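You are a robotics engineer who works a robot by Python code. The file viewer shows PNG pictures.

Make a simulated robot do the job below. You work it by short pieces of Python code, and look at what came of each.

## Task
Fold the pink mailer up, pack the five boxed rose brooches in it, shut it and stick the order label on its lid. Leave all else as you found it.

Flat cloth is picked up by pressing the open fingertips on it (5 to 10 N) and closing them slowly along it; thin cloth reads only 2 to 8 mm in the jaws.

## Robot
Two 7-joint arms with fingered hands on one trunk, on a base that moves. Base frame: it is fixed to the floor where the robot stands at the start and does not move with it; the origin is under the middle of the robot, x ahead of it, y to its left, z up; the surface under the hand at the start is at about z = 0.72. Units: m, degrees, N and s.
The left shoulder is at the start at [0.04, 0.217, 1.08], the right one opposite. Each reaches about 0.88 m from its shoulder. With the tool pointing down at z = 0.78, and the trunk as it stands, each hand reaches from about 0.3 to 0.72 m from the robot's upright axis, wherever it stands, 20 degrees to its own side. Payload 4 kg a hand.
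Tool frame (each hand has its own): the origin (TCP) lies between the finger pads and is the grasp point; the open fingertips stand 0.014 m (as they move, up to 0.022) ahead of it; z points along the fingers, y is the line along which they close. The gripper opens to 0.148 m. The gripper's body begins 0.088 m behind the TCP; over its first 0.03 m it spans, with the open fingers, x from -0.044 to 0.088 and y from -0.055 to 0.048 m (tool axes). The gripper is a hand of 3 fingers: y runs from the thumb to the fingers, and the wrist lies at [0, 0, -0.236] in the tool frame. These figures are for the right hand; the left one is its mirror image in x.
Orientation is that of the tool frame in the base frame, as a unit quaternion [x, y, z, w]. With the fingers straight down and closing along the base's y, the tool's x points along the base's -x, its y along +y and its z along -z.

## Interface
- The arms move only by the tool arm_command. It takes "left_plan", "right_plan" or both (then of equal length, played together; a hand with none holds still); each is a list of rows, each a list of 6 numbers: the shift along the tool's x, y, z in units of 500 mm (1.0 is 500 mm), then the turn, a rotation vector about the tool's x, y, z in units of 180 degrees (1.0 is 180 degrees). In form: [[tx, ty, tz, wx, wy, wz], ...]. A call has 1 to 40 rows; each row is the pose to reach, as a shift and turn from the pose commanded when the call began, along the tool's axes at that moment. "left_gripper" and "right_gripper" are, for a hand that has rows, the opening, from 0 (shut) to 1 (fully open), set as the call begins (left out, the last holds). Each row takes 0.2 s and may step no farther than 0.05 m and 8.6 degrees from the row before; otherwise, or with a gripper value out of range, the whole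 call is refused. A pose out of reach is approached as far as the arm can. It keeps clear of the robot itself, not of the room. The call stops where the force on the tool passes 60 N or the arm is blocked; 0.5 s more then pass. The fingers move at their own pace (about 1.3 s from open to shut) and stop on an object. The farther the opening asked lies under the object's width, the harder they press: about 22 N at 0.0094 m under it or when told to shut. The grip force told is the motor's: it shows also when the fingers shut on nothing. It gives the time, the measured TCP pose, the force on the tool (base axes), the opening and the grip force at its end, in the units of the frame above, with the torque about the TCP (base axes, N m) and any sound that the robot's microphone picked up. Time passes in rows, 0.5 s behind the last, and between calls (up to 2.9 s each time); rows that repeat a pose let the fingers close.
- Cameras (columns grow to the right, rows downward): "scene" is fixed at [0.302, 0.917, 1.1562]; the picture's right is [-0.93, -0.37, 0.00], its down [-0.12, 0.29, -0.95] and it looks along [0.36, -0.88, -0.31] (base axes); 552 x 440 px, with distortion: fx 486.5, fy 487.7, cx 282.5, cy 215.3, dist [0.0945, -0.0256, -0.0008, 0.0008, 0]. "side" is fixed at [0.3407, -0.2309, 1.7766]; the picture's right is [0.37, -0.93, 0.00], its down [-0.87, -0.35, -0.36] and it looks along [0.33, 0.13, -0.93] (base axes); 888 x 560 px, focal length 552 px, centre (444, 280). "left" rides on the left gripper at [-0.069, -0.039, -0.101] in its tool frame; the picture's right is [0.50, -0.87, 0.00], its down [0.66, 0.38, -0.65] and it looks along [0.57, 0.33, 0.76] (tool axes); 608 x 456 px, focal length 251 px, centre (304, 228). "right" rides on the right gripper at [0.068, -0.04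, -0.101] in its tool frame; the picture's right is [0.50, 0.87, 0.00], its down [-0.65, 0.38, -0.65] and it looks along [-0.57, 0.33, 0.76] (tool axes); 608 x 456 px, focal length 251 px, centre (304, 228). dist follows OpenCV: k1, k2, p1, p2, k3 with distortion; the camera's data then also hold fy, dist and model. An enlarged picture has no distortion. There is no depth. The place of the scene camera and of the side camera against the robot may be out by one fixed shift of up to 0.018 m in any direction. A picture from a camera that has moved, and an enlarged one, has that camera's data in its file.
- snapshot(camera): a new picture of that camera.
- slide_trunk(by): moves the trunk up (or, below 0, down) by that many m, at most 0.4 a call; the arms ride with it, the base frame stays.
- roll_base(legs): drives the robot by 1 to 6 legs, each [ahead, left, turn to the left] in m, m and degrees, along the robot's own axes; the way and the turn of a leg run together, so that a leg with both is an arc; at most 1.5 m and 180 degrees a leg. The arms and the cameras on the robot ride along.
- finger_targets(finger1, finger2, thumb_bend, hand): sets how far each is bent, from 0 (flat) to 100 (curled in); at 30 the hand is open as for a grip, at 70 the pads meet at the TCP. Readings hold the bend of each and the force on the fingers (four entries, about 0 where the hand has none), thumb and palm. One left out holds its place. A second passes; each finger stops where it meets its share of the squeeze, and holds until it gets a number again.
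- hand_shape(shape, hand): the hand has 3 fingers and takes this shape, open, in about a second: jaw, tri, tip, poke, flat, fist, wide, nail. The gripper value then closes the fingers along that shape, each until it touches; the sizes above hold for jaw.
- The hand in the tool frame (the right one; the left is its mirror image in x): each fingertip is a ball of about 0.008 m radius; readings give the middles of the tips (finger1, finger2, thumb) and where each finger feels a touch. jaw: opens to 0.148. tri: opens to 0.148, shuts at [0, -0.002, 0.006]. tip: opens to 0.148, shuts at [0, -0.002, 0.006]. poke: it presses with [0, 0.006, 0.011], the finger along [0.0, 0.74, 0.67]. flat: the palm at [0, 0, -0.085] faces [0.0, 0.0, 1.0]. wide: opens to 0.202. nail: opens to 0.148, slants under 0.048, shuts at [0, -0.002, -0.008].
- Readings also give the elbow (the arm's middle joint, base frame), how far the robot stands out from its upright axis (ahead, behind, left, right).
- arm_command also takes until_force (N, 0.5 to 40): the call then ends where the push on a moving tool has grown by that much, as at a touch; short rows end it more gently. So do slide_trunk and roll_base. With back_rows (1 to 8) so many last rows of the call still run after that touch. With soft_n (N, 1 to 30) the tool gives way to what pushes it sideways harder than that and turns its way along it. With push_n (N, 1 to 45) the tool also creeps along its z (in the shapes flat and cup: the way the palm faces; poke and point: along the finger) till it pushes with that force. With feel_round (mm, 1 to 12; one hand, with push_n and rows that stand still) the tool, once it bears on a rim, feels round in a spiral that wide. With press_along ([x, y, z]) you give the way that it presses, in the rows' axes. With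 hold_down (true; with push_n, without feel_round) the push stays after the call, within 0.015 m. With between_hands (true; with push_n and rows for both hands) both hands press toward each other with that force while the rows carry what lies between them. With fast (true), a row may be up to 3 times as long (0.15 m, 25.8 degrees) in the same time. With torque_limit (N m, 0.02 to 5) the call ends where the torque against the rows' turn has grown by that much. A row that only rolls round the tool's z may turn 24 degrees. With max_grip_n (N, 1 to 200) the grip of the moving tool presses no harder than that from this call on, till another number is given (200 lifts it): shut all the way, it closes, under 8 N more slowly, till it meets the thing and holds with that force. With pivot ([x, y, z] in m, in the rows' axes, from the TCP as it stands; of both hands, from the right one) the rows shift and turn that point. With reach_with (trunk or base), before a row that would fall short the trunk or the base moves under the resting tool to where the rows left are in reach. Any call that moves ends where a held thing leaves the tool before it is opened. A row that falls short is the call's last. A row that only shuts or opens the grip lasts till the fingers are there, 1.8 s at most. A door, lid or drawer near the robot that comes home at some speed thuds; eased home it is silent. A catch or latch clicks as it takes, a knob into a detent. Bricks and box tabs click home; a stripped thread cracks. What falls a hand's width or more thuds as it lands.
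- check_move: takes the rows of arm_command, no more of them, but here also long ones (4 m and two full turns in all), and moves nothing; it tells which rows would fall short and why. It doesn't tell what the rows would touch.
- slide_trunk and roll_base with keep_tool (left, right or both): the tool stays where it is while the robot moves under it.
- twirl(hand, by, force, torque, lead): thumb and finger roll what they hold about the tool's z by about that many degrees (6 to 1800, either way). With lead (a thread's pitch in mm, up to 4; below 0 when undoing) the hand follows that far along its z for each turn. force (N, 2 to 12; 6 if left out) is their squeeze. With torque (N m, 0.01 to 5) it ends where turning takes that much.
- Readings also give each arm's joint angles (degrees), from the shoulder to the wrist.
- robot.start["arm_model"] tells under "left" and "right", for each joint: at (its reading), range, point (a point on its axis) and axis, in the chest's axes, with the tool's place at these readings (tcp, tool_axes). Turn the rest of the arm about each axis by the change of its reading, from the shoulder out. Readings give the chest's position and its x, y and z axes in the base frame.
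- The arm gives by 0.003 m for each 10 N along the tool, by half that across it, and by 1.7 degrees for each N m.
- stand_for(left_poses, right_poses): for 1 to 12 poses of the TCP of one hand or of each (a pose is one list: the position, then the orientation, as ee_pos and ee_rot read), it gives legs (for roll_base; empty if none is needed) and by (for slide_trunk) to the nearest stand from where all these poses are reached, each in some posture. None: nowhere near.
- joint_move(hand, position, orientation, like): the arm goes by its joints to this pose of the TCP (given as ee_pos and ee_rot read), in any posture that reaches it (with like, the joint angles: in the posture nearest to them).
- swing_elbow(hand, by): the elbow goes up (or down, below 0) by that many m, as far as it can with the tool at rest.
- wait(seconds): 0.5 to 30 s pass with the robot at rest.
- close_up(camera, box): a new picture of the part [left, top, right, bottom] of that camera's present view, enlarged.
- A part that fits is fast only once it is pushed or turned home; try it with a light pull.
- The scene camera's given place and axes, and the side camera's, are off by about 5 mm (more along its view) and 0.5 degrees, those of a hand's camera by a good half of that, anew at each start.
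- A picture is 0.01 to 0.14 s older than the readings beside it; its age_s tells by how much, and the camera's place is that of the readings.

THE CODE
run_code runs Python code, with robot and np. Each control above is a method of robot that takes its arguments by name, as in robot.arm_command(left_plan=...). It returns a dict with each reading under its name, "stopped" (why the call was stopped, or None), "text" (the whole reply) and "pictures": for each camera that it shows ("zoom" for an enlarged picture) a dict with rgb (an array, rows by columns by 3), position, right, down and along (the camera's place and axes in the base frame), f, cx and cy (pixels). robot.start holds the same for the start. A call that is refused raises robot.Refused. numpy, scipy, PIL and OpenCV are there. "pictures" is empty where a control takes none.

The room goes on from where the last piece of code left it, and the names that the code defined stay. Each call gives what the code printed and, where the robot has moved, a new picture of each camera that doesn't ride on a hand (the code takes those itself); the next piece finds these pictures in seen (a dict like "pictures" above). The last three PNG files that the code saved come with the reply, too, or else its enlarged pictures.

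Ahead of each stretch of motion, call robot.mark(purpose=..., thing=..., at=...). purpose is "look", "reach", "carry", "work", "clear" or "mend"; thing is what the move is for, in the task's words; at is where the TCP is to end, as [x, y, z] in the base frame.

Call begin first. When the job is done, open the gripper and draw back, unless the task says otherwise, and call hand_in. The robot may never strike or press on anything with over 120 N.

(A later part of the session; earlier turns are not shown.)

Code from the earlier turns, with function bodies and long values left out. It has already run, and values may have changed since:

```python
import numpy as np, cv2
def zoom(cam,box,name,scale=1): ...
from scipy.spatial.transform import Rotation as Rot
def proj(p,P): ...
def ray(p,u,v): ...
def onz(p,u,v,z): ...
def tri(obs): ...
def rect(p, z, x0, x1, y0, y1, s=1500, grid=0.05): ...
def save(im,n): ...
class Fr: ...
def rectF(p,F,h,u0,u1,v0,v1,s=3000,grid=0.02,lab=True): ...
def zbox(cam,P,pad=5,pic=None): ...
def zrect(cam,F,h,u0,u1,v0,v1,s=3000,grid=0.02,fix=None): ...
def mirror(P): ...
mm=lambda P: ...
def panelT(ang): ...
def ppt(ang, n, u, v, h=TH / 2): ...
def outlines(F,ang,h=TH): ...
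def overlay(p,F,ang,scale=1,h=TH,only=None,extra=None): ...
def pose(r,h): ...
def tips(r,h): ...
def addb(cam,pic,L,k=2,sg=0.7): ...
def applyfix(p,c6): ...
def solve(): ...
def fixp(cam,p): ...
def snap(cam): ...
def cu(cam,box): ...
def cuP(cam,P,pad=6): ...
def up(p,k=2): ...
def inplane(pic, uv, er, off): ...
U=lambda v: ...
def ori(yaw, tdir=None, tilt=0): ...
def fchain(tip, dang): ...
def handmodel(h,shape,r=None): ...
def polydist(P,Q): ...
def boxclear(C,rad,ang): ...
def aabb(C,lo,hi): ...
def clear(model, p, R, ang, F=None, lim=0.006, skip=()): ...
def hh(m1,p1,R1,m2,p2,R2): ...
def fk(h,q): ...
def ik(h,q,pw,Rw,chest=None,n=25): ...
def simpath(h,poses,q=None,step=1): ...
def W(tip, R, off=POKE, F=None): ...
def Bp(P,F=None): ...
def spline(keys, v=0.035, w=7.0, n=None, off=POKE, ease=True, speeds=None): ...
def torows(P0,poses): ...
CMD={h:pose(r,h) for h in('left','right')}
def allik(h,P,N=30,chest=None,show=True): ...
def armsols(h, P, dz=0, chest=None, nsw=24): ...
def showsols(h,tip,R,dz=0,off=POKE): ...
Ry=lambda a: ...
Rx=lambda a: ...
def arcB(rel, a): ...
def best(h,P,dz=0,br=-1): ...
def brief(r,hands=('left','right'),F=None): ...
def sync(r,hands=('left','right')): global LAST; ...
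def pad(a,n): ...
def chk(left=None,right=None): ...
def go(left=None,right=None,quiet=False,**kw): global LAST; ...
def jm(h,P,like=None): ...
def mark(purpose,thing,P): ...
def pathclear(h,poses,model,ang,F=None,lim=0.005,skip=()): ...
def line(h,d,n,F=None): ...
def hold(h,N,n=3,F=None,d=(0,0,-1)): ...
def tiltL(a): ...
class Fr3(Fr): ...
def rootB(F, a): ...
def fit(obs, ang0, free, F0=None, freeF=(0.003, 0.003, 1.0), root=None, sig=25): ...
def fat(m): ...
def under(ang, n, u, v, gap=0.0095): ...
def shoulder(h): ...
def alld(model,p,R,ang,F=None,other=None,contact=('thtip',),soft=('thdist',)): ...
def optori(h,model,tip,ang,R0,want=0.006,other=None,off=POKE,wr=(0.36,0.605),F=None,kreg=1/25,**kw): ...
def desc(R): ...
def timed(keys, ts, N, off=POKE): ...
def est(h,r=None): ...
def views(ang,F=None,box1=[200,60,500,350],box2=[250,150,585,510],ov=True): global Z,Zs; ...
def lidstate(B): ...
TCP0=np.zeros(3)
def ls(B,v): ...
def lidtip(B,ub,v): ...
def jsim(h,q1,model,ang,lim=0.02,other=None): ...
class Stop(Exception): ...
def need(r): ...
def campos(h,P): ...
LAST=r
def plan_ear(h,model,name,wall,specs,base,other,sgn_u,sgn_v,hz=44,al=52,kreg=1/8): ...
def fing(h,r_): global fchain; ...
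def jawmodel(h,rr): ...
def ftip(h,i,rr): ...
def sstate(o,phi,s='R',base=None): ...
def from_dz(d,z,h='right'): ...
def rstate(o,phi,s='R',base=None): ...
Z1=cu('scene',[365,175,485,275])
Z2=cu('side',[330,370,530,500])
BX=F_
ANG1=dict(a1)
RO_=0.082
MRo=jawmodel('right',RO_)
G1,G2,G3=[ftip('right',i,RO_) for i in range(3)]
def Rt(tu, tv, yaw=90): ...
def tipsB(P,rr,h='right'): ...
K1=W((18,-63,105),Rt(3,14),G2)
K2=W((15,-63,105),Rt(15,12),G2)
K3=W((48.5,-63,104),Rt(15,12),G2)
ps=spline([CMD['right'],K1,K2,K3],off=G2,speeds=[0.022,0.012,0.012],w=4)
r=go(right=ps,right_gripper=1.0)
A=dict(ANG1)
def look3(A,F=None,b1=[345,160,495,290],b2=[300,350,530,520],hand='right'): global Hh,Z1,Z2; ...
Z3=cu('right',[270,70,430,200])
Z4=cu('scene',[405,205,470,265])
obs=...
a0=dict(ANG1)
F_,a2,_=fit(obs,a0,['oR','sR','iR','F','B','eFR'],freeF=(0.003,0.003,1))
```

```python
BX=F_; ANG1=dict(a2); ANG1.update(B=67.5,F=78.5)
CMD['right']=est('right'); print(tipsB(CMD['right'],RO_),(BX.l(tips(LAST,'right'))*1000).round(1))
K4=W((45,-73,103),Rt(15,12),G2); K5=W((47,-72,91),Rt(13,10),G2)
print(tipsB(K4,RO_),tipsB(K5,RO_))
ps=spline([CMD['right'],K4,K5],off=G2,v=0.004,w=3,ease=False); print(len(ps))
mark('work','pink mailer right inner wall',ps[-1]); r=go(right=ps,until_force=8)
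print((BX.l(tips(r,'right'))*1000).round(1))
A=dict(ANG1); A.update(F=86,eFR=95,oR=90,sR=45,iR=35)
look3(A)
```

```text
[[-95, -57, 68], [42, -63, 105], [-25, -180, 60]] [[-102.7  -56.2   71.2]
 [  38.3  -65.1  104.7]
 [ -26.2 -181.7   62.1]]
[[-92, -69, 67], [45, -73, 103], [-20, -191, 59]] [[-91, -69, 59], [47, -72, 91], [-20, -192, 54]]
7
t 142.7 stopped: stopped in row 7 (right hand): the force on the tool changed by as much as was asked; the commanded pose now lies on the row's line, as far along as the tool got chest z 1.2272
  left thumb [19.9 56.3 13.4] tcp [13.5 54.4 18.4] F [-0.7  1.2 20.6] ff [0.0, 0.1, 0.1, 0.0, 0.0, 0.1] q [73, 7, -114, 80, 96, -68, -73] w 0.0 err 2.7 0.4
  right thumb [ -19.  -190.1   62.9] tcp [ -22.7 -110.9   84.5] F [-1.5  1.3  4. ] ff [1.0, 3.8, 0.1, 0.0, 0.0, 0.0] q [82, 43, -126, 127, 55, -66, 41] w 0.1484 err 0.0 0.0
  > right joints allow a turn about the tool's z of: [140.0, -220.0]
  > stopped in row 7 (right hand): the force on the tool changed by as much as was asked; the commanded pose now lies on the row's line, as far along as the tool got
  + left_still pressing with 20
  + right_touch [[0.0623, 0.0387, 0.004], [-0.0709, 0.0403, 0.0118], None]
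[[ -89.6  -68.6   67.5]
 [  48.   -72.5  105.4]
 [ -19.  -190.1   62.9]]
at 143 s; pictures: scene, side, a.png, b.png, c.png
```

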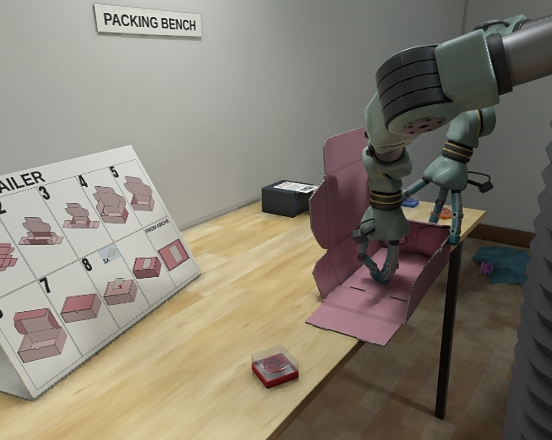

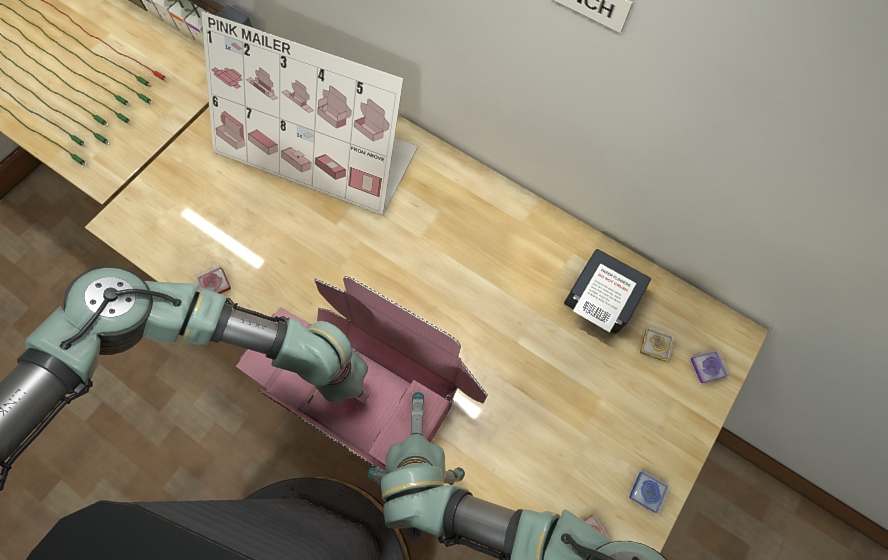

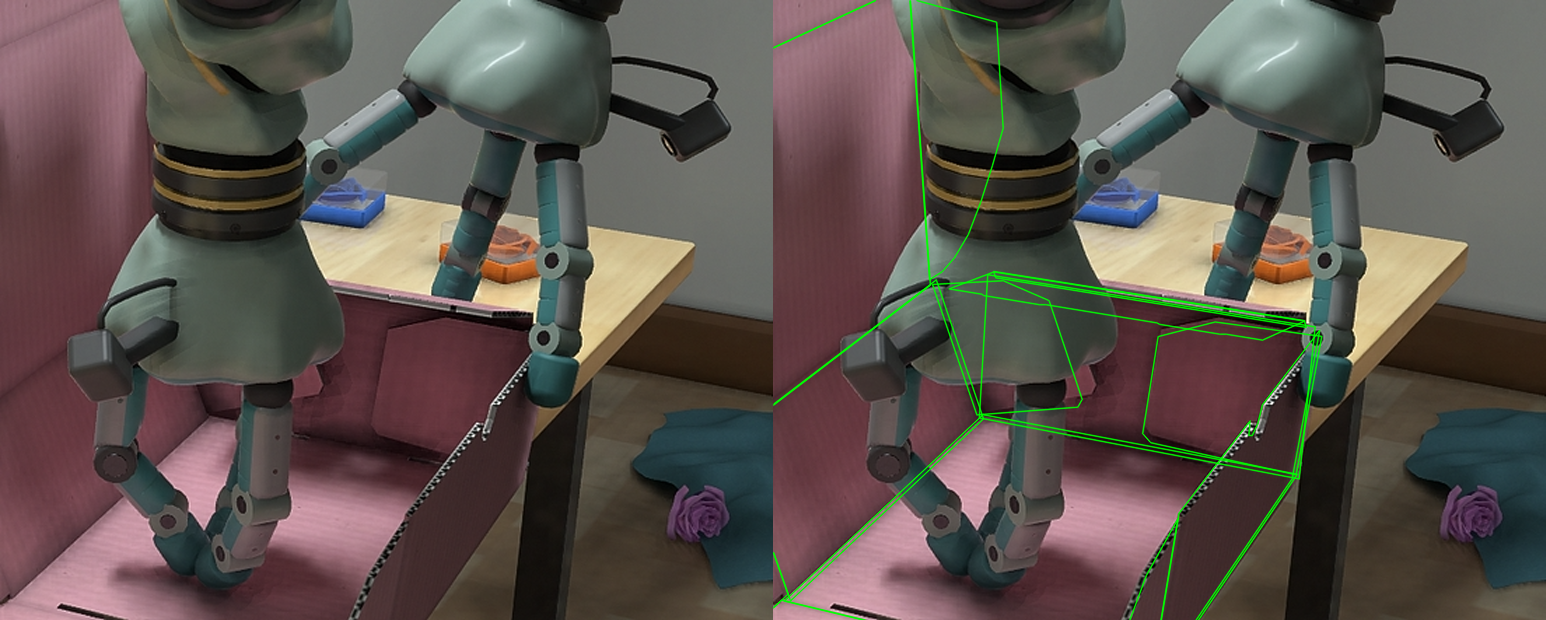

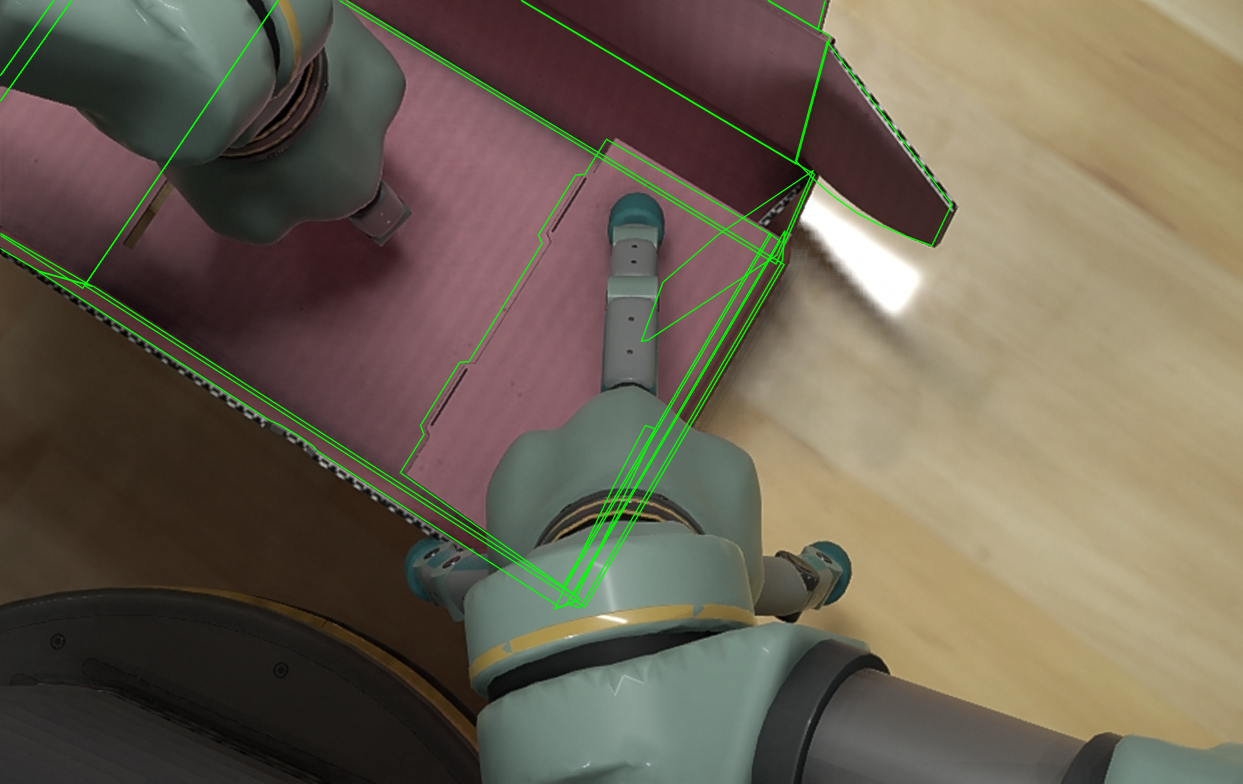

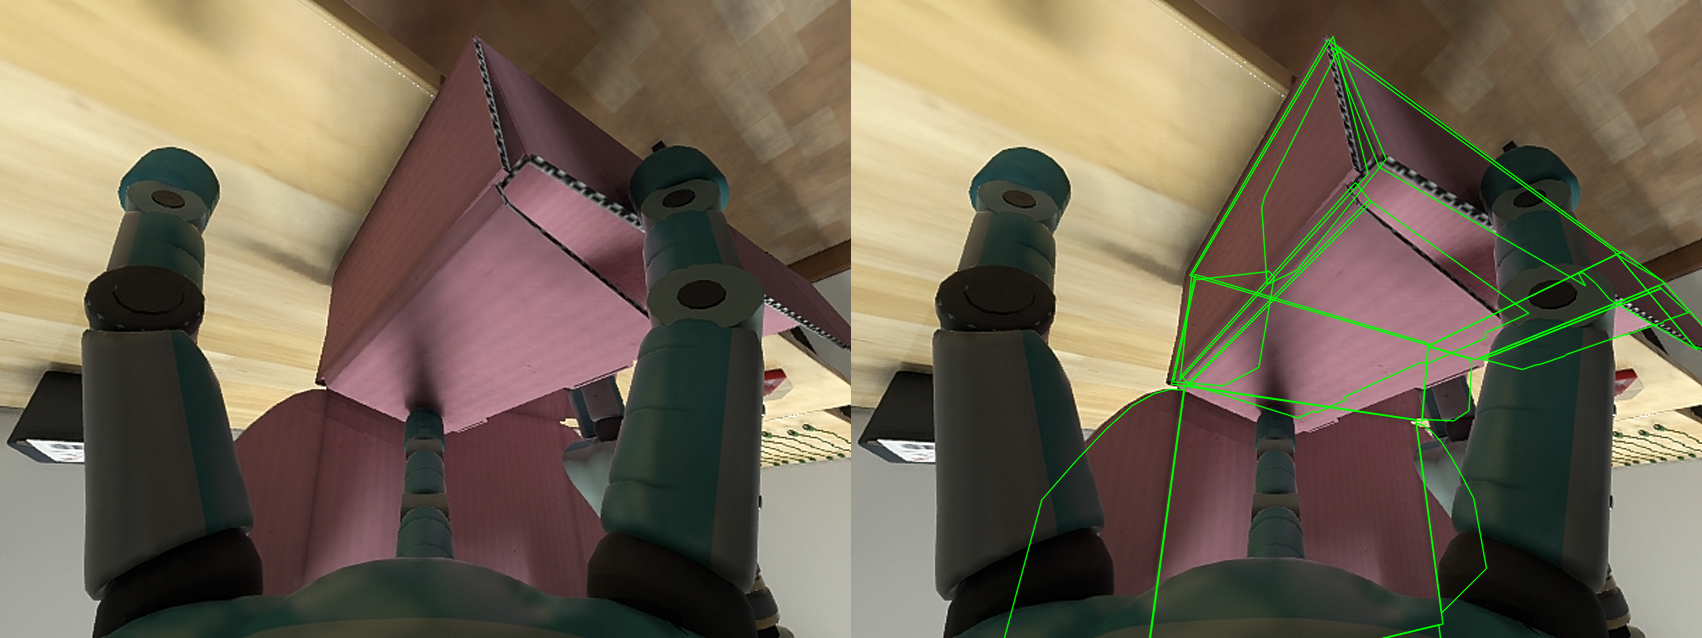

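```python
ANG1.update(F=85,eFR=95,oR=91,sR=40,iR=28,eBR=110,fR=17.5)
def two(h,i,j,Pi,Pj,rr,roll=0):
    # finger i's ball at Pi (mm), finger j's ball on the line toward Pj; roll about that line
    a,b=ftip(h,i,rr),ftip(h,j,rr); e=U(b-a); zt=np.array([0,0,1.]); Mt=np.stack([e,zt,np.cross(e,zt)],1)
    E=U(np.array(Pj,float)-np.array(Pi,float)); z=np.array([0,0,-1.]); z=U(z-E*(z@E)); z=Rot.from_rotvec(E*np.radians(roll)).apply(z)
    R=np.stack([E,z,np.cross(E,z)],1)@Mt.T
    return W(Pi,R,a)
RL=0.076; MLo=jawmodel('left',RL); D=RL*3**.5*1000
pin=np.array([58,258,12.5])
def hookpt(B,e,lam=25,gap=0.0):
    a=dict(ANG1); a['B']=B; a['eBL']=e; best_=None
    for al in np.arange(20,60,0.5):
        top=148.5-3.2*min(al,47)/47-max(0,al-47)*12.6/24.3
        c=ppt(a,'eBL',top/1000,(117+al)/1000,0)*1000
        n=np.array([np.cos(np.radians(lam))*np.cos(np.radians(e)),np.cos(np.radians(lam))*np.sin(np.radians(e)),np.sin(np.radians(lam))])
        q=c+n*(9.5+gap); d=abs(np.linalg.norm(q-pin)-D)
        if best_ is None or d<best_[0]: best_=(d,q,al)
    return best_[1],a,best_[2]
for roll in(-8,0,8,16):
  for B,e,gap in((67.5,-1,5),(78,6,0),(88,12,0)):
    q,a,al=hookpt(B,e,gap=gap); P=two('left',0,2,pin,q,RL,roll)
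    print(roll,B,al,tipsB(P,RL,'left'),desc(Bp(P)[1]),clear(MLo,*Bp(P),a,lim=0.012,skip=('f1tip','f1dist','thtip')),best('left',P,0,-1))
```

```text
-8 67.5 40.0 [[58, 258, 12], [-13, 156, 56], [118, 157, 71]] [149, -77, 28] {'eBL:thdist': 6.5, 'fL:thmid': 8.9, 'fL:thdist': 11.4, 'fL:thprox': 7.6} ([55, 34, -77, 80, 102, -68, -164], 8)
-8 78 31.0 [[58, 258, 12], [-31, 172, 57], [98, 149, 74]] [138, -87, 29] {'eBL:thdist': 2.2, 'fL:thmid': 5.4, 'fL:thdist': 6.8, 'fL:thprox': 4.3} ([79, 31, -122, 78, 135, -42, 164], 8)
-8 88 27.0 [[58, 258, 12], [-41, 185, 58], [83, 145, 76]] [130, -94, 30] {'eBL:thdist': 2.7, 'fL:thmid': 6.3, 'fL:thdist': 5.5, 'fL:thprox': 7.7} ([75, 32, -113, 75, 133, -52, 160], 12)
0 67.5 40.0 [[58, 258, 12], [-10, 149, 42], [118, 157, 71]] [151, -59, 26] {'eBL:thdist': 6.1, 'fL:thmid': 7.1, 'fL:thdist': 10.3, 'fL:thprox': 6.7} ([64, 36, -96, 88, 89, -50, -152], 20)
0 78 31.0 [[58, 258, 12], [-29, 164, 43], [98, 149, 74]] [140, -70, 28] {'eBL:thdist': 1.7, 'fL:thmid': 3.3, 'fL:thdist': 5.9, 'fL:thprox': 2.0} ([57, 37, -84, 86, 97, -59, -170], 2)
0 88 27.0 [[58, 258, 12], [-41, 177, 44], [83, 145, 76]] [133, -77, 29] {'eBL:thdist': 2.2, 'fL:thmid': 2.9, 'fL:thdist': 4.3, 'fL:thprox': 1.8} ([81, 33, -125, 85, 124, -32, 163], 9)
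8 67.5 40.0 [[58, 258, 12], [-5, 144, 28], [118, 157, 71]] [153, -42, 28] {'eBL:thdist': 5.5, 'fL:thmid': 6.7, 'fL:thdist': 9.3, 'fL:thprox': 8.5} ([66, 36, -104, 94, 68, -45, -132], 40)
8 78 31.0 [[58, 258, 13], [-26, 158, 29], [98, 149, 74]] [142, -53, 29] {'eBL:thdist': 1.2, 'fL:thmid': 3.4, 'fL:thdist': 5.3, 'fL:thprox': 3.4} ([69, 38, -107, 93, 78, -38, -153], 19)
8 88 27.0 [[58, 258, 12], [-38, 170, 30], [83, 145, 76]] [135, -61, 30] {'eBL:thdist': 1.7, 'fL:thmid': 0.4, 'fL:thdist': 3.5, 'fL:thprox': -1.3} ([65, 40, -101, 92, 88, -41, -171], 1)
16 67.5 40.0 [[58, 258, 12], [1, 139, 14], [118, 157, 71]] [154, -27, 31] {'eBL:thdist': 5.0, 'oL:f2dist': 5.8, 'oL:f2tip': 1.1, 'fL:thmid': 6.6, 'fL:thdist': 8.6, 'fL:thprox': 12.0, 'table:f2dist': 8.8, 'table:f2tip': 4.1} ([64, 36, -103, 98, 51, -51, -115], 44)
16 78 31.0 [[58, 258, 12], [-20, 152, 16], [98, 149, 74]] [144, -39, 32] {'eBL:thmid': 11.2, 'eBL:thdist': 0.6, 'oL:f2dist': 7.8, 'oL:f2tip': 3.2, 'fL:thmid': 4.1, 'fL:thdist': 4.8, 'fL:thprox': 8.0, 'table:f2dist': 10.8, 'table:f2tip': 6.2} ([67, 38, -108, 99, 54, -39, -130], 39)
16 88 27.0 [[58, 258, 12], [-33, 163, 17], [83, 145, 76]] [137, -47, 33] {'eBL:thmid': 11.9, 'eBL:thdist': 1.1, 'oL:f2dist': 8.8, 'oL:f2tip': 4.2, 'fL:thmid': 0.5, 'fL:thdist': 3.0, 'fL:thprox': -0.0, 'table:f2dist': 11.8, 'table:f2tip': 7.2} ([71, 39, -115, 98, 58, -30, -142], 30)
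at 143 s; pictures: none, as the robot has not moved
```

```python
RL=0.074; MLo=jawmodel('left',RL); D=RL*3**.5*1000; pin=np.array([58,263,12.5])
for roll in(0,8):
  for B,e,gap in((67.5,-1,6),(78,6,0),(88,12,0)):
    q,a,al=hookpt(B,e,gap=gap,lam=20); P=two('left',2,1,pin,q,RL,roll)
    print(roll,B,al,tipsB(P,RL,'left'),desc(Bp(P)[1]),clear(MLo,*Bp(P),a,lim=0.012,skip=('thtip','thdist','f2tip')),best('left',P,0,-1))
q,a,al=hookpt(67.5,-1,gap=6,lam=20); LH0=two('left',2,1,pin,q,RL,4)
CMD['left']=est('left'); p0,R0=Bp(CMD['left']); print(p0*1000,desc(R0))
L1=W((12,66,52),ori(-155,-90,5),TCP0)
L2=W((5,140,75),ori(-120,-80,15),TCP0)
q3=q+np.array([-12,22,26]); L3=two('left',2,1,pin+np.array([-12,18,24]),q3,RL,4)
q4=q+np.array([1,6,13]); L4=two('left',2,1,pin+np.array([0,4,9]),q4,RL,4)
pl=spline([CMD['left'],L1,L2,L3,L4,LH0],off=TCP0,speeds=[0.02,0.035,0.035,0.015,0.008])
for P in pl: print((Bp(P)[0]*1000).round(),desc(Bp(P)[1]),tipsB(P,RL,'left')[1],clear(MLo,*Bp(P),ANG1,lim=0.008),hh(MLo,*Bp(P),MRo,*Bp(CMD['right']))[0])
print(chk(left=pl))
```

```text
0 67.5 48.5 [[-6, 155, 41], [119, 165, 69], [58, 263, 12]] [-88, -58, 26] {'eBL:f2dist': 6.2} ([64, 37, -96, 88, 89, -50, -31], 51)
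0 78 39.5 [[-27, 172, 43], [97, 157, 73], [58, 263, 12]] [-100, -70, 28] {'eBL:f2dist': 1.6, 'fL:f2prox': 8.2, 'fL:f2mid': 9.8} ([63, 38, -94, 86, 100, -51, -53], 53)
0 88 35.0 [[-39, 185, 44], [82, 153, 75], [58, 263, 12]] [-108, -78, 29] {'eBL:f2dist': 2.0, 'fL:f2prox': 7.6, 'fL:f2dist': 10.7, 'fL:f2mid': 8.8} ([62, 38, -93, 84, 108, -55, -65], 54)
8 67.5 48.5 [[-1, 150, 27], [119, 165, 69], [58, 263, 12]] [-86, -40, 27] {'eBL:f2dist': 5.6, 'fL:f2prox': 11.8} ([67, 36, -104, 94, 68, -45, -11], 43)
8 78 39.5 [[-23, 165, 29], [97, 157, 73], [58, 263, 12]] [-98, -53, 29] {'eBL:f2dist': 1.0, 'fL:f2prox': 8.0, 'fL:f2mid': 9.0} ([63, 40, -98, 93, 80, -44, -37], 49)
8 88 35.0 [[-36, 178, 30], [82, 153, 75], [58, 263, 12]] [-106, -62, 30] {'eBL:f2dist': 1.4, 'fL:f2prox': 4.8, 'fL:f2dist': 10.1, 'fL:f2mid': 6.5} ([63, 41, -98, 91, 90, -44, -54], 49)
[13.60919606 53.99621634 12.23730845] [-162, -88, 4]
[13. 55. 20.] [-161, -88, 4] [0, -18, 20] {'base:f1tip': -2.1, 'base:thdist': 6.5, 'base:f2tip': 7.0, 'base:f1dist': 3.1, 'base:thtip': 2.3, 'B:thmid': -1.8, 'B:thdist': -9.5, 'B:thtip': -8.8, 'table:f1dist': 6.6, 'table:f1tip': 1.8, 'table:thtip': 3.0} 64
[13. 59. 36.] [-158, -89, 5] [2, -15, 36] {'B:thmid': 5.7, 'B:thdist': -3.1, 'B:thtip': -5.7} 60
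[12. 65. 51.] [-155, -90, 5] [5, -8, 52] {'B:thdist': 4.6, 'B:thtip': 2.0} 63
[11. 75. 59.] [-149, -90, 7] [12, 1, 61] {} 69
[ 9. 87. 65.] [-143, -88, 9] [19, 14, 70] {} 77
[  8. 102.  70.] [-136, -86, 10] [25, 31, 77] {'F:f1tip': 7.8, 'eFL:f1tip': 7.3} 89
[  6. 118.  73.] [-130, -84, 12] [32, 49, 82] {'eFL:f1dist': 5.8, 'eFL:f1tip': 4.8} 104
[  5. 133.  75.] [-123, -81, 14] [39, 68, 86] {'eFL:f1dist': 4.4, 'eFL:f1tip': 3.4} 121
[  5. 147.  75.] [-117, -76, 16] [46, 86, 89] {'eFL:f1dist': 4.8, 'eFL:f1tip': 4.0} 139
[ 10. 164.  75.] [-111, -69, 19] [56, 108, 91] {} 161
[ 18. 182.  74.] [-104, -63, 21] [70, 132, 93] {} 186
[ 28. 198.  73.] [-98, -58, 23] [84, 155, 95] {} 211
[ 37. 210.  71.] [-92, -53, 26] [98, 174, 96] {} 229
[ 45. 214.  69.] [-86, -48, 28] [109, 186, 96] {} 231
[ 54. 205.  60.] [-86, -48, 28] [117, 177, 87] {} 225
[ 57. 199.  51.] [-86, -49, 28] [120, 169, 78] {'iL:thtip': 6.1} 221
[ 57. 196.  46.] [-87, -49, 27] [120, 166, 71] {'eBL:f2tip': 7.0, 'iL:thdist': 6.7, 'iL:thtip': 1.8, 'table:thtip': 4.8} 221
[ 56. 196.  44.] [-87, -49, 26] [119, 165, 69] {'eBL:f2dist': 5.8, 'eBL:f2tip': 5.3, 'iL:thdist': 4.9, 'iL:thtip': -0.0, 'table:thdist': 7.9, 'table:thtip': 3.0} 220
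every row is in reach
left fingertips at the last pose, as now bent (base frame): [[0.517, 0.116, 0.754], [0.526, 0.115, 0.757], [0.523, 0.124, 0.753]]
at 143 s; pictures: scene, side
```

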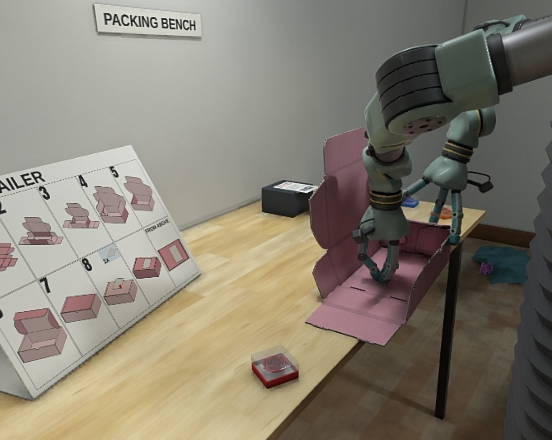

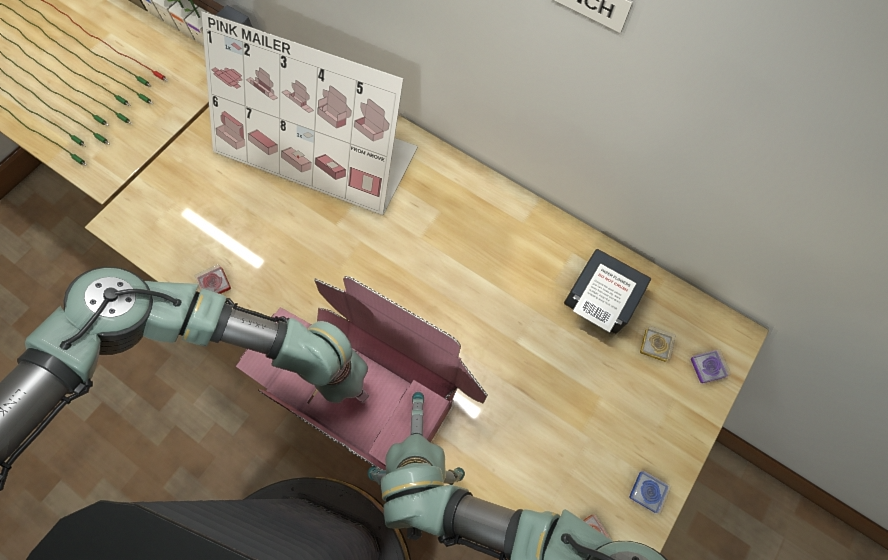

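```python
def gv(r): return float(np.clip(2*(r-0.008)/0.148,0,1))
LH0=(LH0[0]-np.array([0,0,0.0015]),LH0[1]); L2=W((12,140,77),ori(-120,-80,15),TCP0)
pl=spline([CMD['left'],L1,L2,L3,L4,LH0],off=TCP0,speeds=[0.02,0.035,0.035,0.015,0.008])
print(pathclear('left',pl[4:],MLo,ANG1,lim=0.006))
mark('reach','pink mailer back wall',pl[-1]); need(go(left=pl[:3],quiet=True)); r=go(left=pl[3:],left_gripper=gv(RL))
print((BX.l(tips(r,'left'))*1000).round(1),(BX.l(tips(r,'right'))*1000).round(1))
views(ANG1)
```

```text
{'iL:thtip': (-1.5, 13), 'iL:thdist': (3.4, 13), 'table:thtip': (1.5, 13), 'eBL:f2dist': (4.9, 13), 'eBL:f2tip': (4.9, 13)}
t 147.6 stopped: None chest z 1.2273
  left thumb [ 57.  269.4  13.8] tcp [ 55.8 201.7  44. ] F [-1.3  0.3  8.8] ff [0.0, 0.0, 0.0, 0.0, 9.2, 0.0] q [69, 37, -106, 93, 77, -44, -19] w 0.1314 err 6.3 1.0
  right thumb [ -18.6 -191.6   62.8] tcp [ -21.5 -112.2   84. ] F [0.7 0.8 4.7] ff [0.3, 4.2, 0.0, 0.1, 0.1, 0.0] q [82, 43, -126, 126, 56, -66, 41] w 0.1477 err 1.9 1.0
  > left joints allow a turn about the tool's z of: [180.0, -200.0]
  + left_touch [None, None, [-0.0049, -0.0797, 0.013]]
  + right_touch [[0.0627, 0.0399, 0.0053], [-0.0702, 0.0407, 0.0115], None]
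[[ -3.1 158.7  33.5]
 [119.5 172.4  68.5]
 [ 57.  269.4  13.8]] [[ -90.1  -68.9   68. ]
 [  48.3  -73.3  104.2]
 [ -18.6 -191.6   62.8]]
at 148 s; pictures: scene, side, a.png, b.png
```

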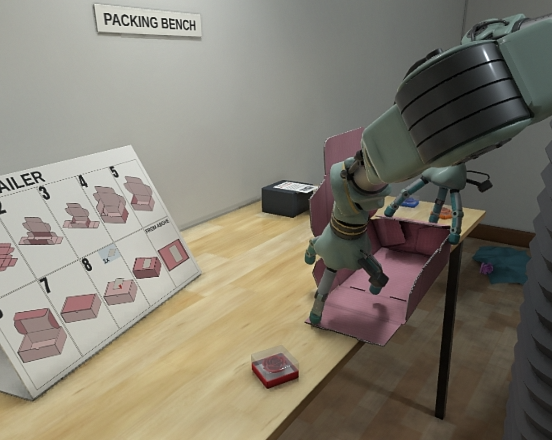

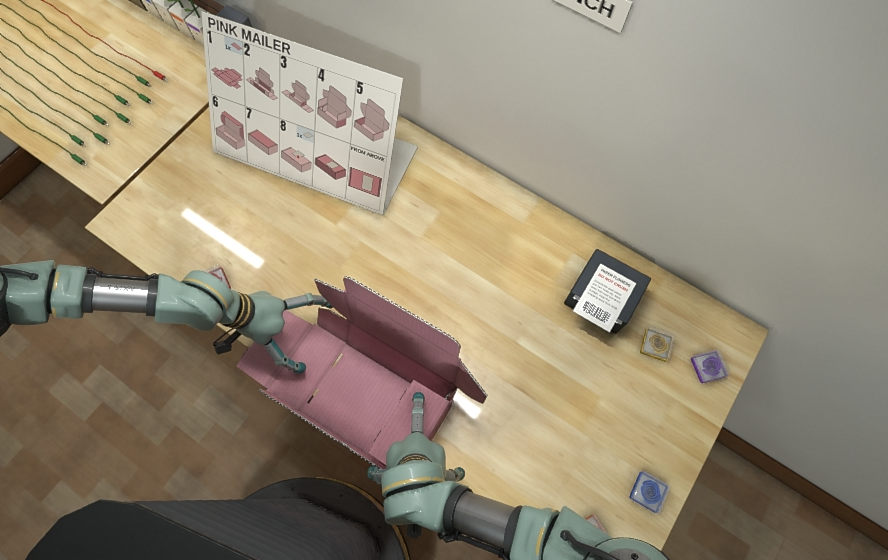

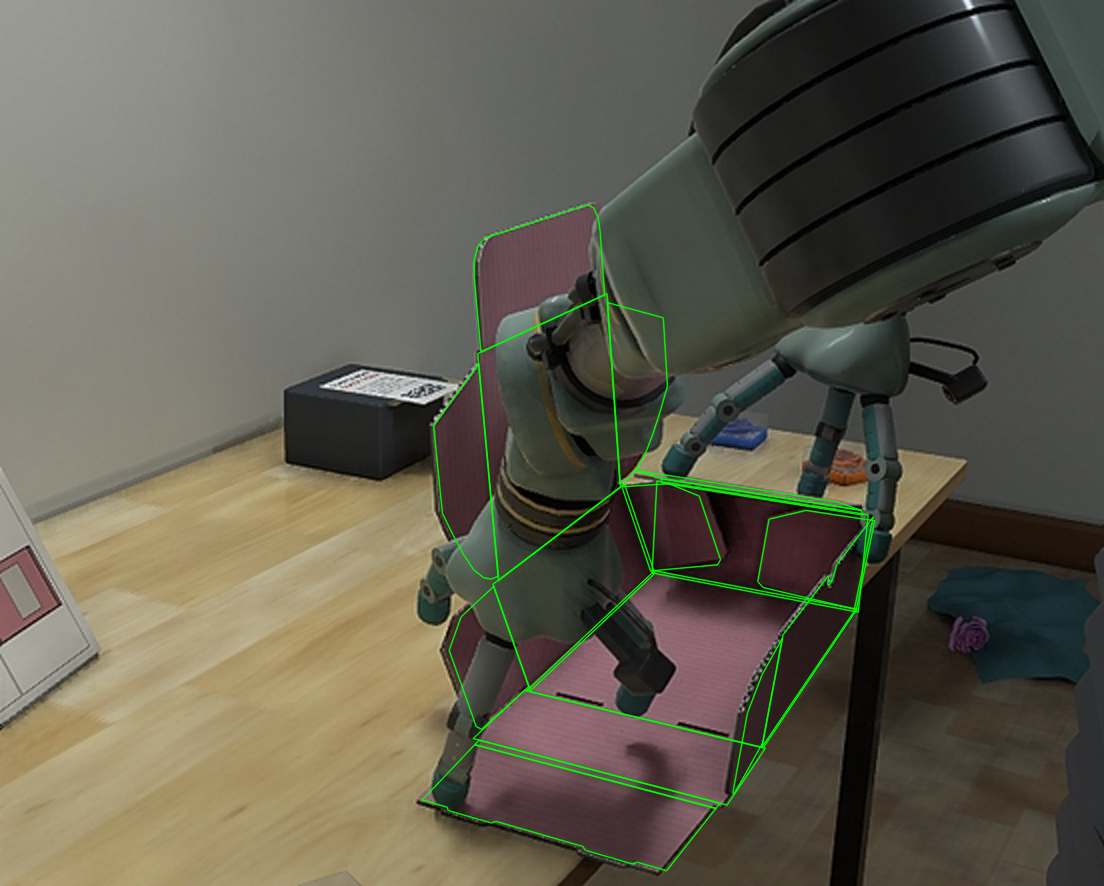

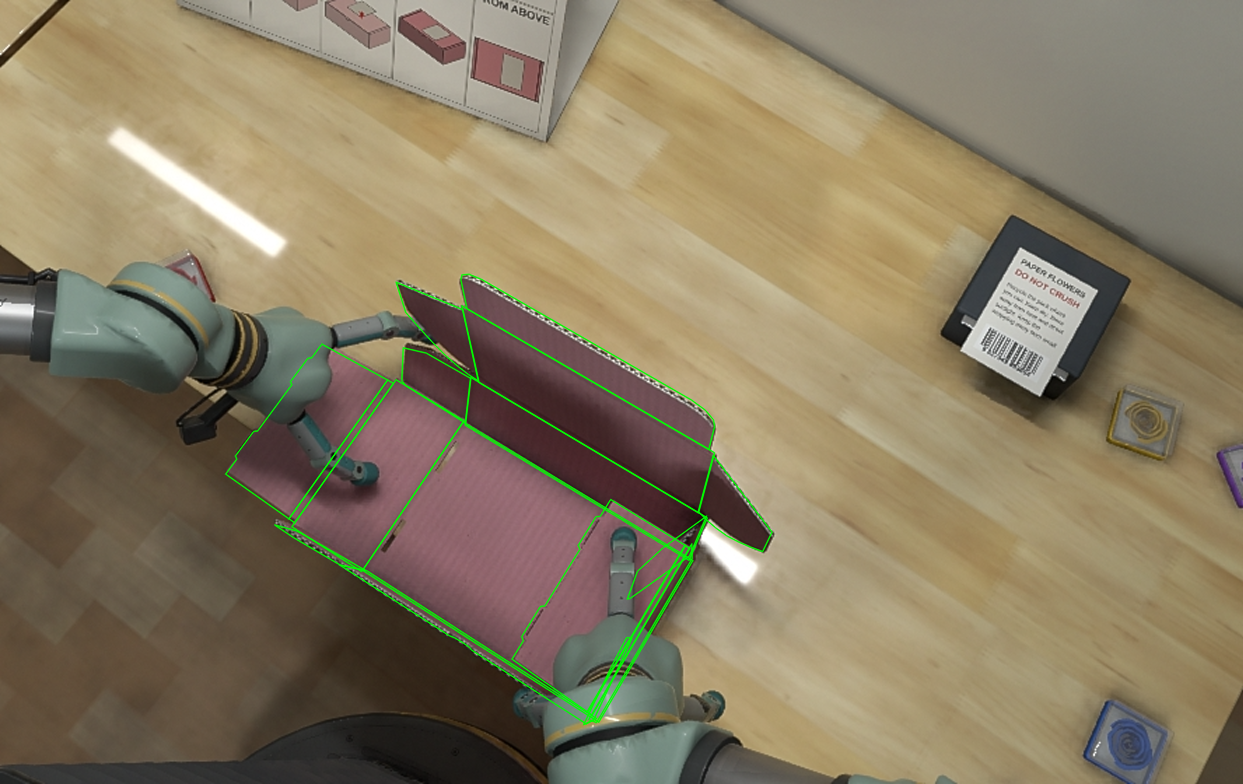

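```python
CMD['left']=est('left'); CMD['right']=est('right')
p,R=Bp(CMD['left']); pinc=(p+R@ftip('left',2,RL))*1000; print(pinc,tipsB(CMD['left'],RL,'left'),tipsB(CMD['right'],RO_))
pin=np.array([pinc[0],pinc[1],min(pinc[2],11.5)])
KL=[]
for B,e,lam,gap,roll in((67.5,-1,5,2,3),(77,6,12,0,2),(87,13,15,0,0)):
    q,a,al=hookpt(B,e,gap=gap,lam=lam); P=two('left',2,1,pin,q,RL,roll); KL.append(P)
    print(B,al,tipsB(P,RL,'left'),desc(Bp(P)[1]),clear(MLo,*Bp(P),a,lim=0.008,skip=('thtip','thdist')))
pl=spline([CMD['left']]+KL,off=ftip('left',2,RL),v=0.01,w=2.5); n=len(pl)
pr_,Rr_=Bp(CMD['right']); f2c=(pr_+Rr_@G2)*1000
K6=W([f2c[0]+1,f2c[1],max(f2c[2],104)+3.5],Rt(16.5,12),G2); print(tipsB(K6,RO_),desc(Rr_),n)
pr=timed([CMD['right'],K6],[0,3],n,off=G2)
mark('work','pink mailer back wall',pl[-1]); r=go(left=pl,right=pr)
print((BX.l(tips(r,'left'))*1000).round(1),(BX.l(tips(r,'right'))*1000).round(1))
A=dict(ANG1); A.update(B=87,eBL=13,eBR=95)
views(A)
```

```text
[ 57.55714812 269.0043954   11.26323872] [[-3, 158, 31], [120, 171, 66], [58, 269, 11]] [[-89, -69, 67], [48, -73, 102], [-19, -192, 62]]
67.5 50.5 [[-9, 161, 32], [116, 167, 64], [58, 269, 11]] [-90, -53, 24] {'eBL:f2dist': 1.4, 'eBL:f2tip': 1.7}
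77 45.5 [[-25, 175, 38], [98, 163, 72], [58, 269, 11]] [-99, -65, 28] {'eBL:f2dist': 0.8, 'eBL:f2tip': 0.0}
87 41.0 [[-39, 191, 42], [81, 160, 74], [58, 269, 11]] [-108, -78, 29] {'eBL:f2dist': 1.7, 'eBL:f2tip': -0.0}
[[-87, -69, 67], [49, -73, 108], [-15, -191, 62]] [90, 37, 18] 12
t 150.7 stopped: None chest z 1.2273
  left thumb [ 57.6 267.1  14.9] tcp [ 32.9 208.3  50.5] F [-2.   3.1 12.8] ff [0.0, 1.2, 0.0, 0.1, 12.0, 0.0] q [68, 39, -102, 86, 109, -48, -66] w 0.1319 err 3.0 0.6
  right thumb [ -13.4 -191.6   63.5] tcp [ -17.1 -112.4   85.4] F [ 0.1 -1.1  2.4] ff [0.9, 2.7, 0.1, 0.1, 0.0, 0.1] q [81, 44, -125, 127, 54, -67, 42] w 0.1469 err 2.4 0.7
  > left joints allow a turn about the tool's z of: [110.0, -280.0]
  > right joints allow a turn about the tool's z of: [150.0, -230.0]
  + left_touch [None, [0.0601, 0.043, 0.0063], [-0.0051, -0.0794, 0.0138]]
  + right_touch [[0.0645, 0.0412, 0.0062], [-0.0689, 0.0401, 0.0124], None]
[[-38.1 189.6  44.4]
 [ 80.4 158.3  75.8]
 [ 57.6 267.1  14.9]] [[ -85.3  -69.1   67.7]
 [  51.9  -73.6  108.2]
 [ -13.4 -191.6   63.5]]
at 151 s; pictures: scene, side, a.png, b.png
```

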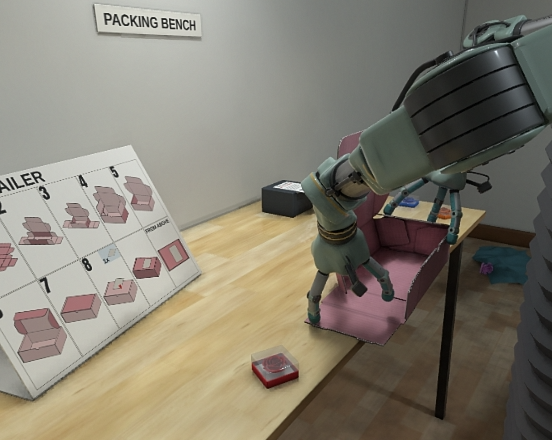

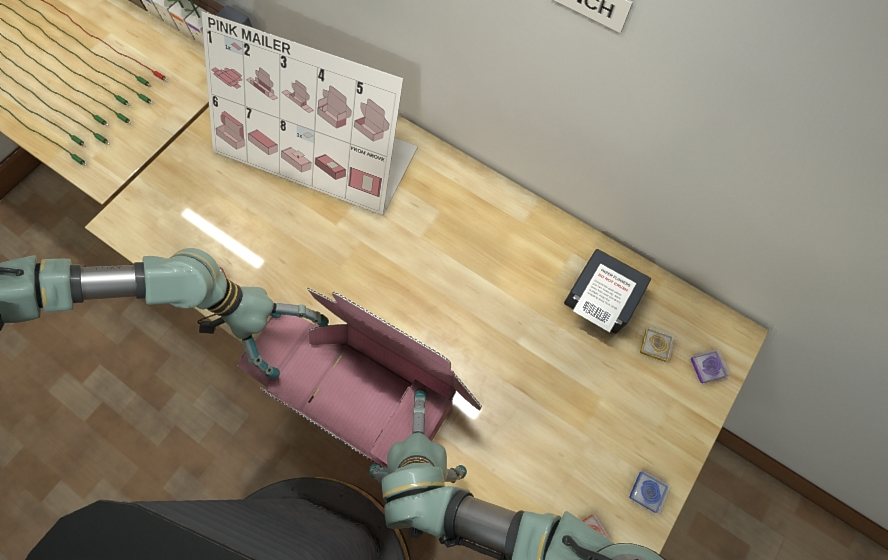

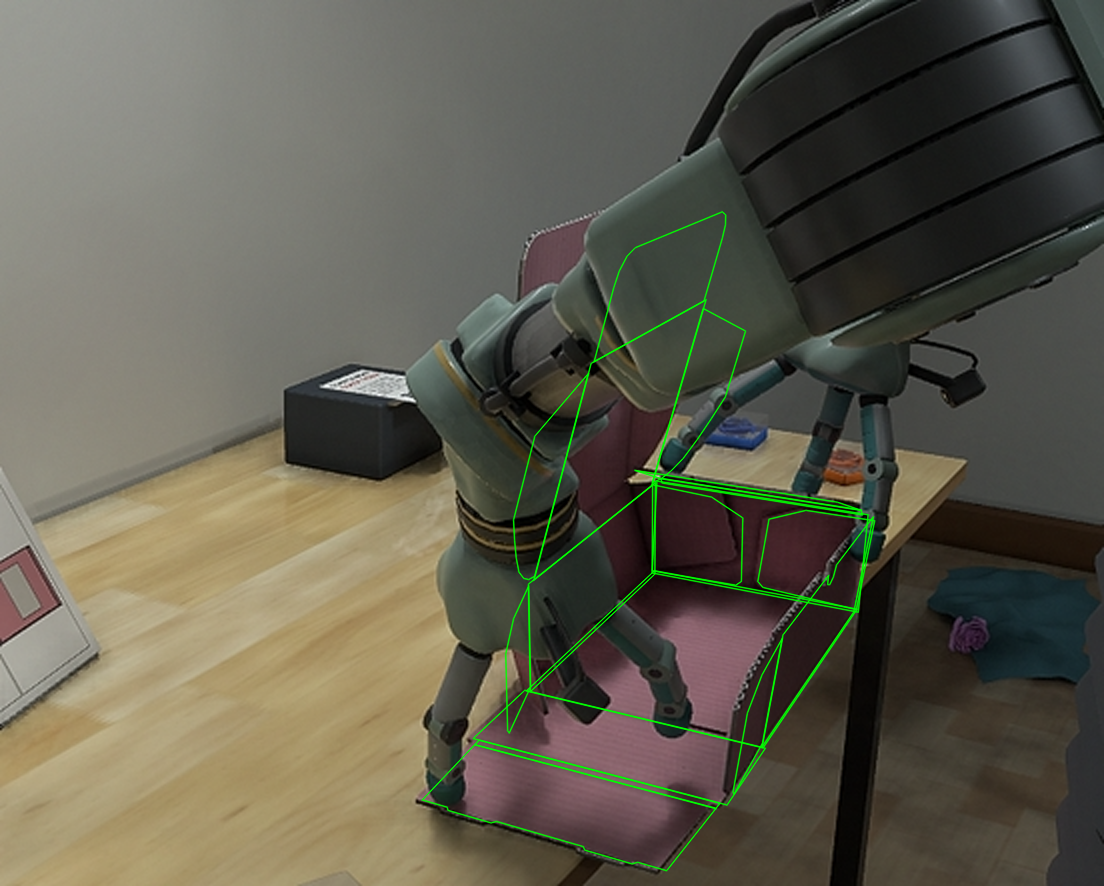

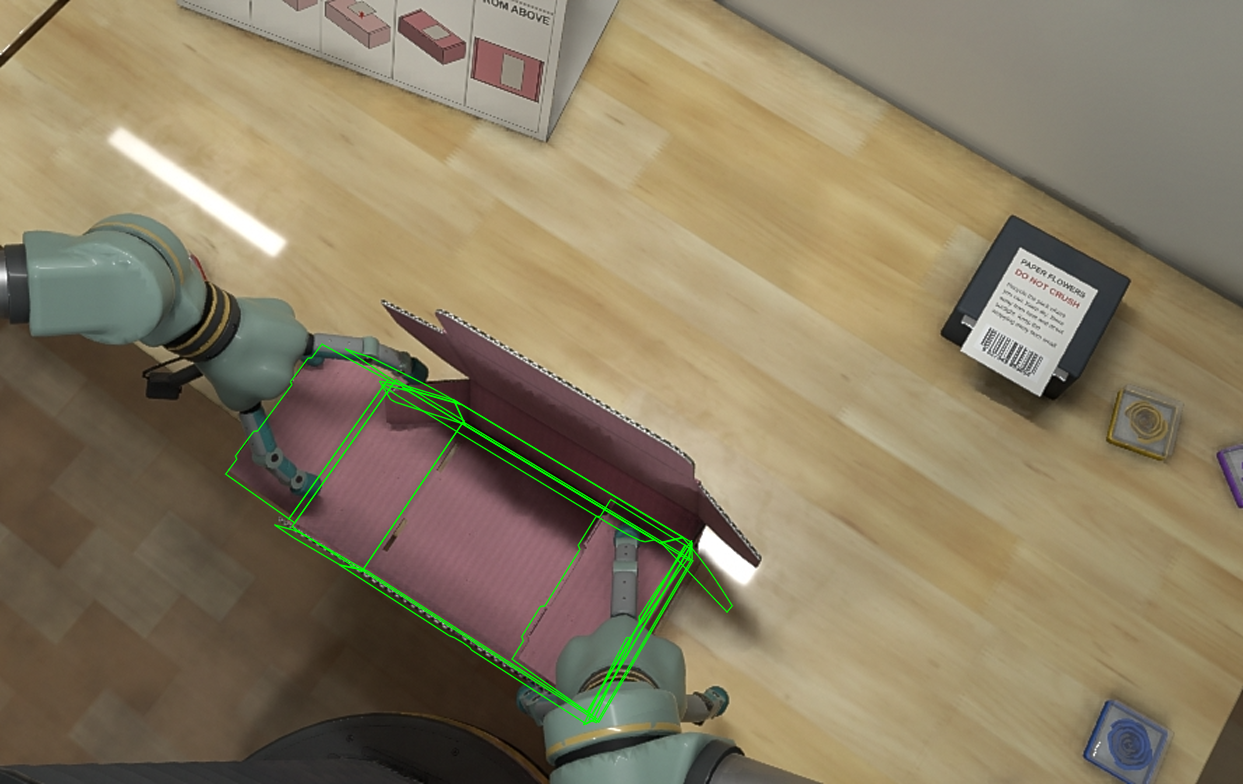

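```python
A=dict(ANG1); A.update(B=74,eBL=35,eBR=100,F=86)
Z1=cu('scene',[350,195,465,275]); Z2=cu('side',[290,290,490,440]); Hh=snap('left'); Z3=cu('right',[170,220,350,330])
save(np.hstack([up(Z1,1.4),overlay(Z1,BX,A,1.4)]),'a.png'); save(overlay(Z2,BX,A,1.4),'b.png'); save(np.hstack([overlay(Hh,BX,A,1.4),up(Z3,1.4)]),'c.png')
```

```text
at 151 s; pictures: a.png, b.png, c.png
```

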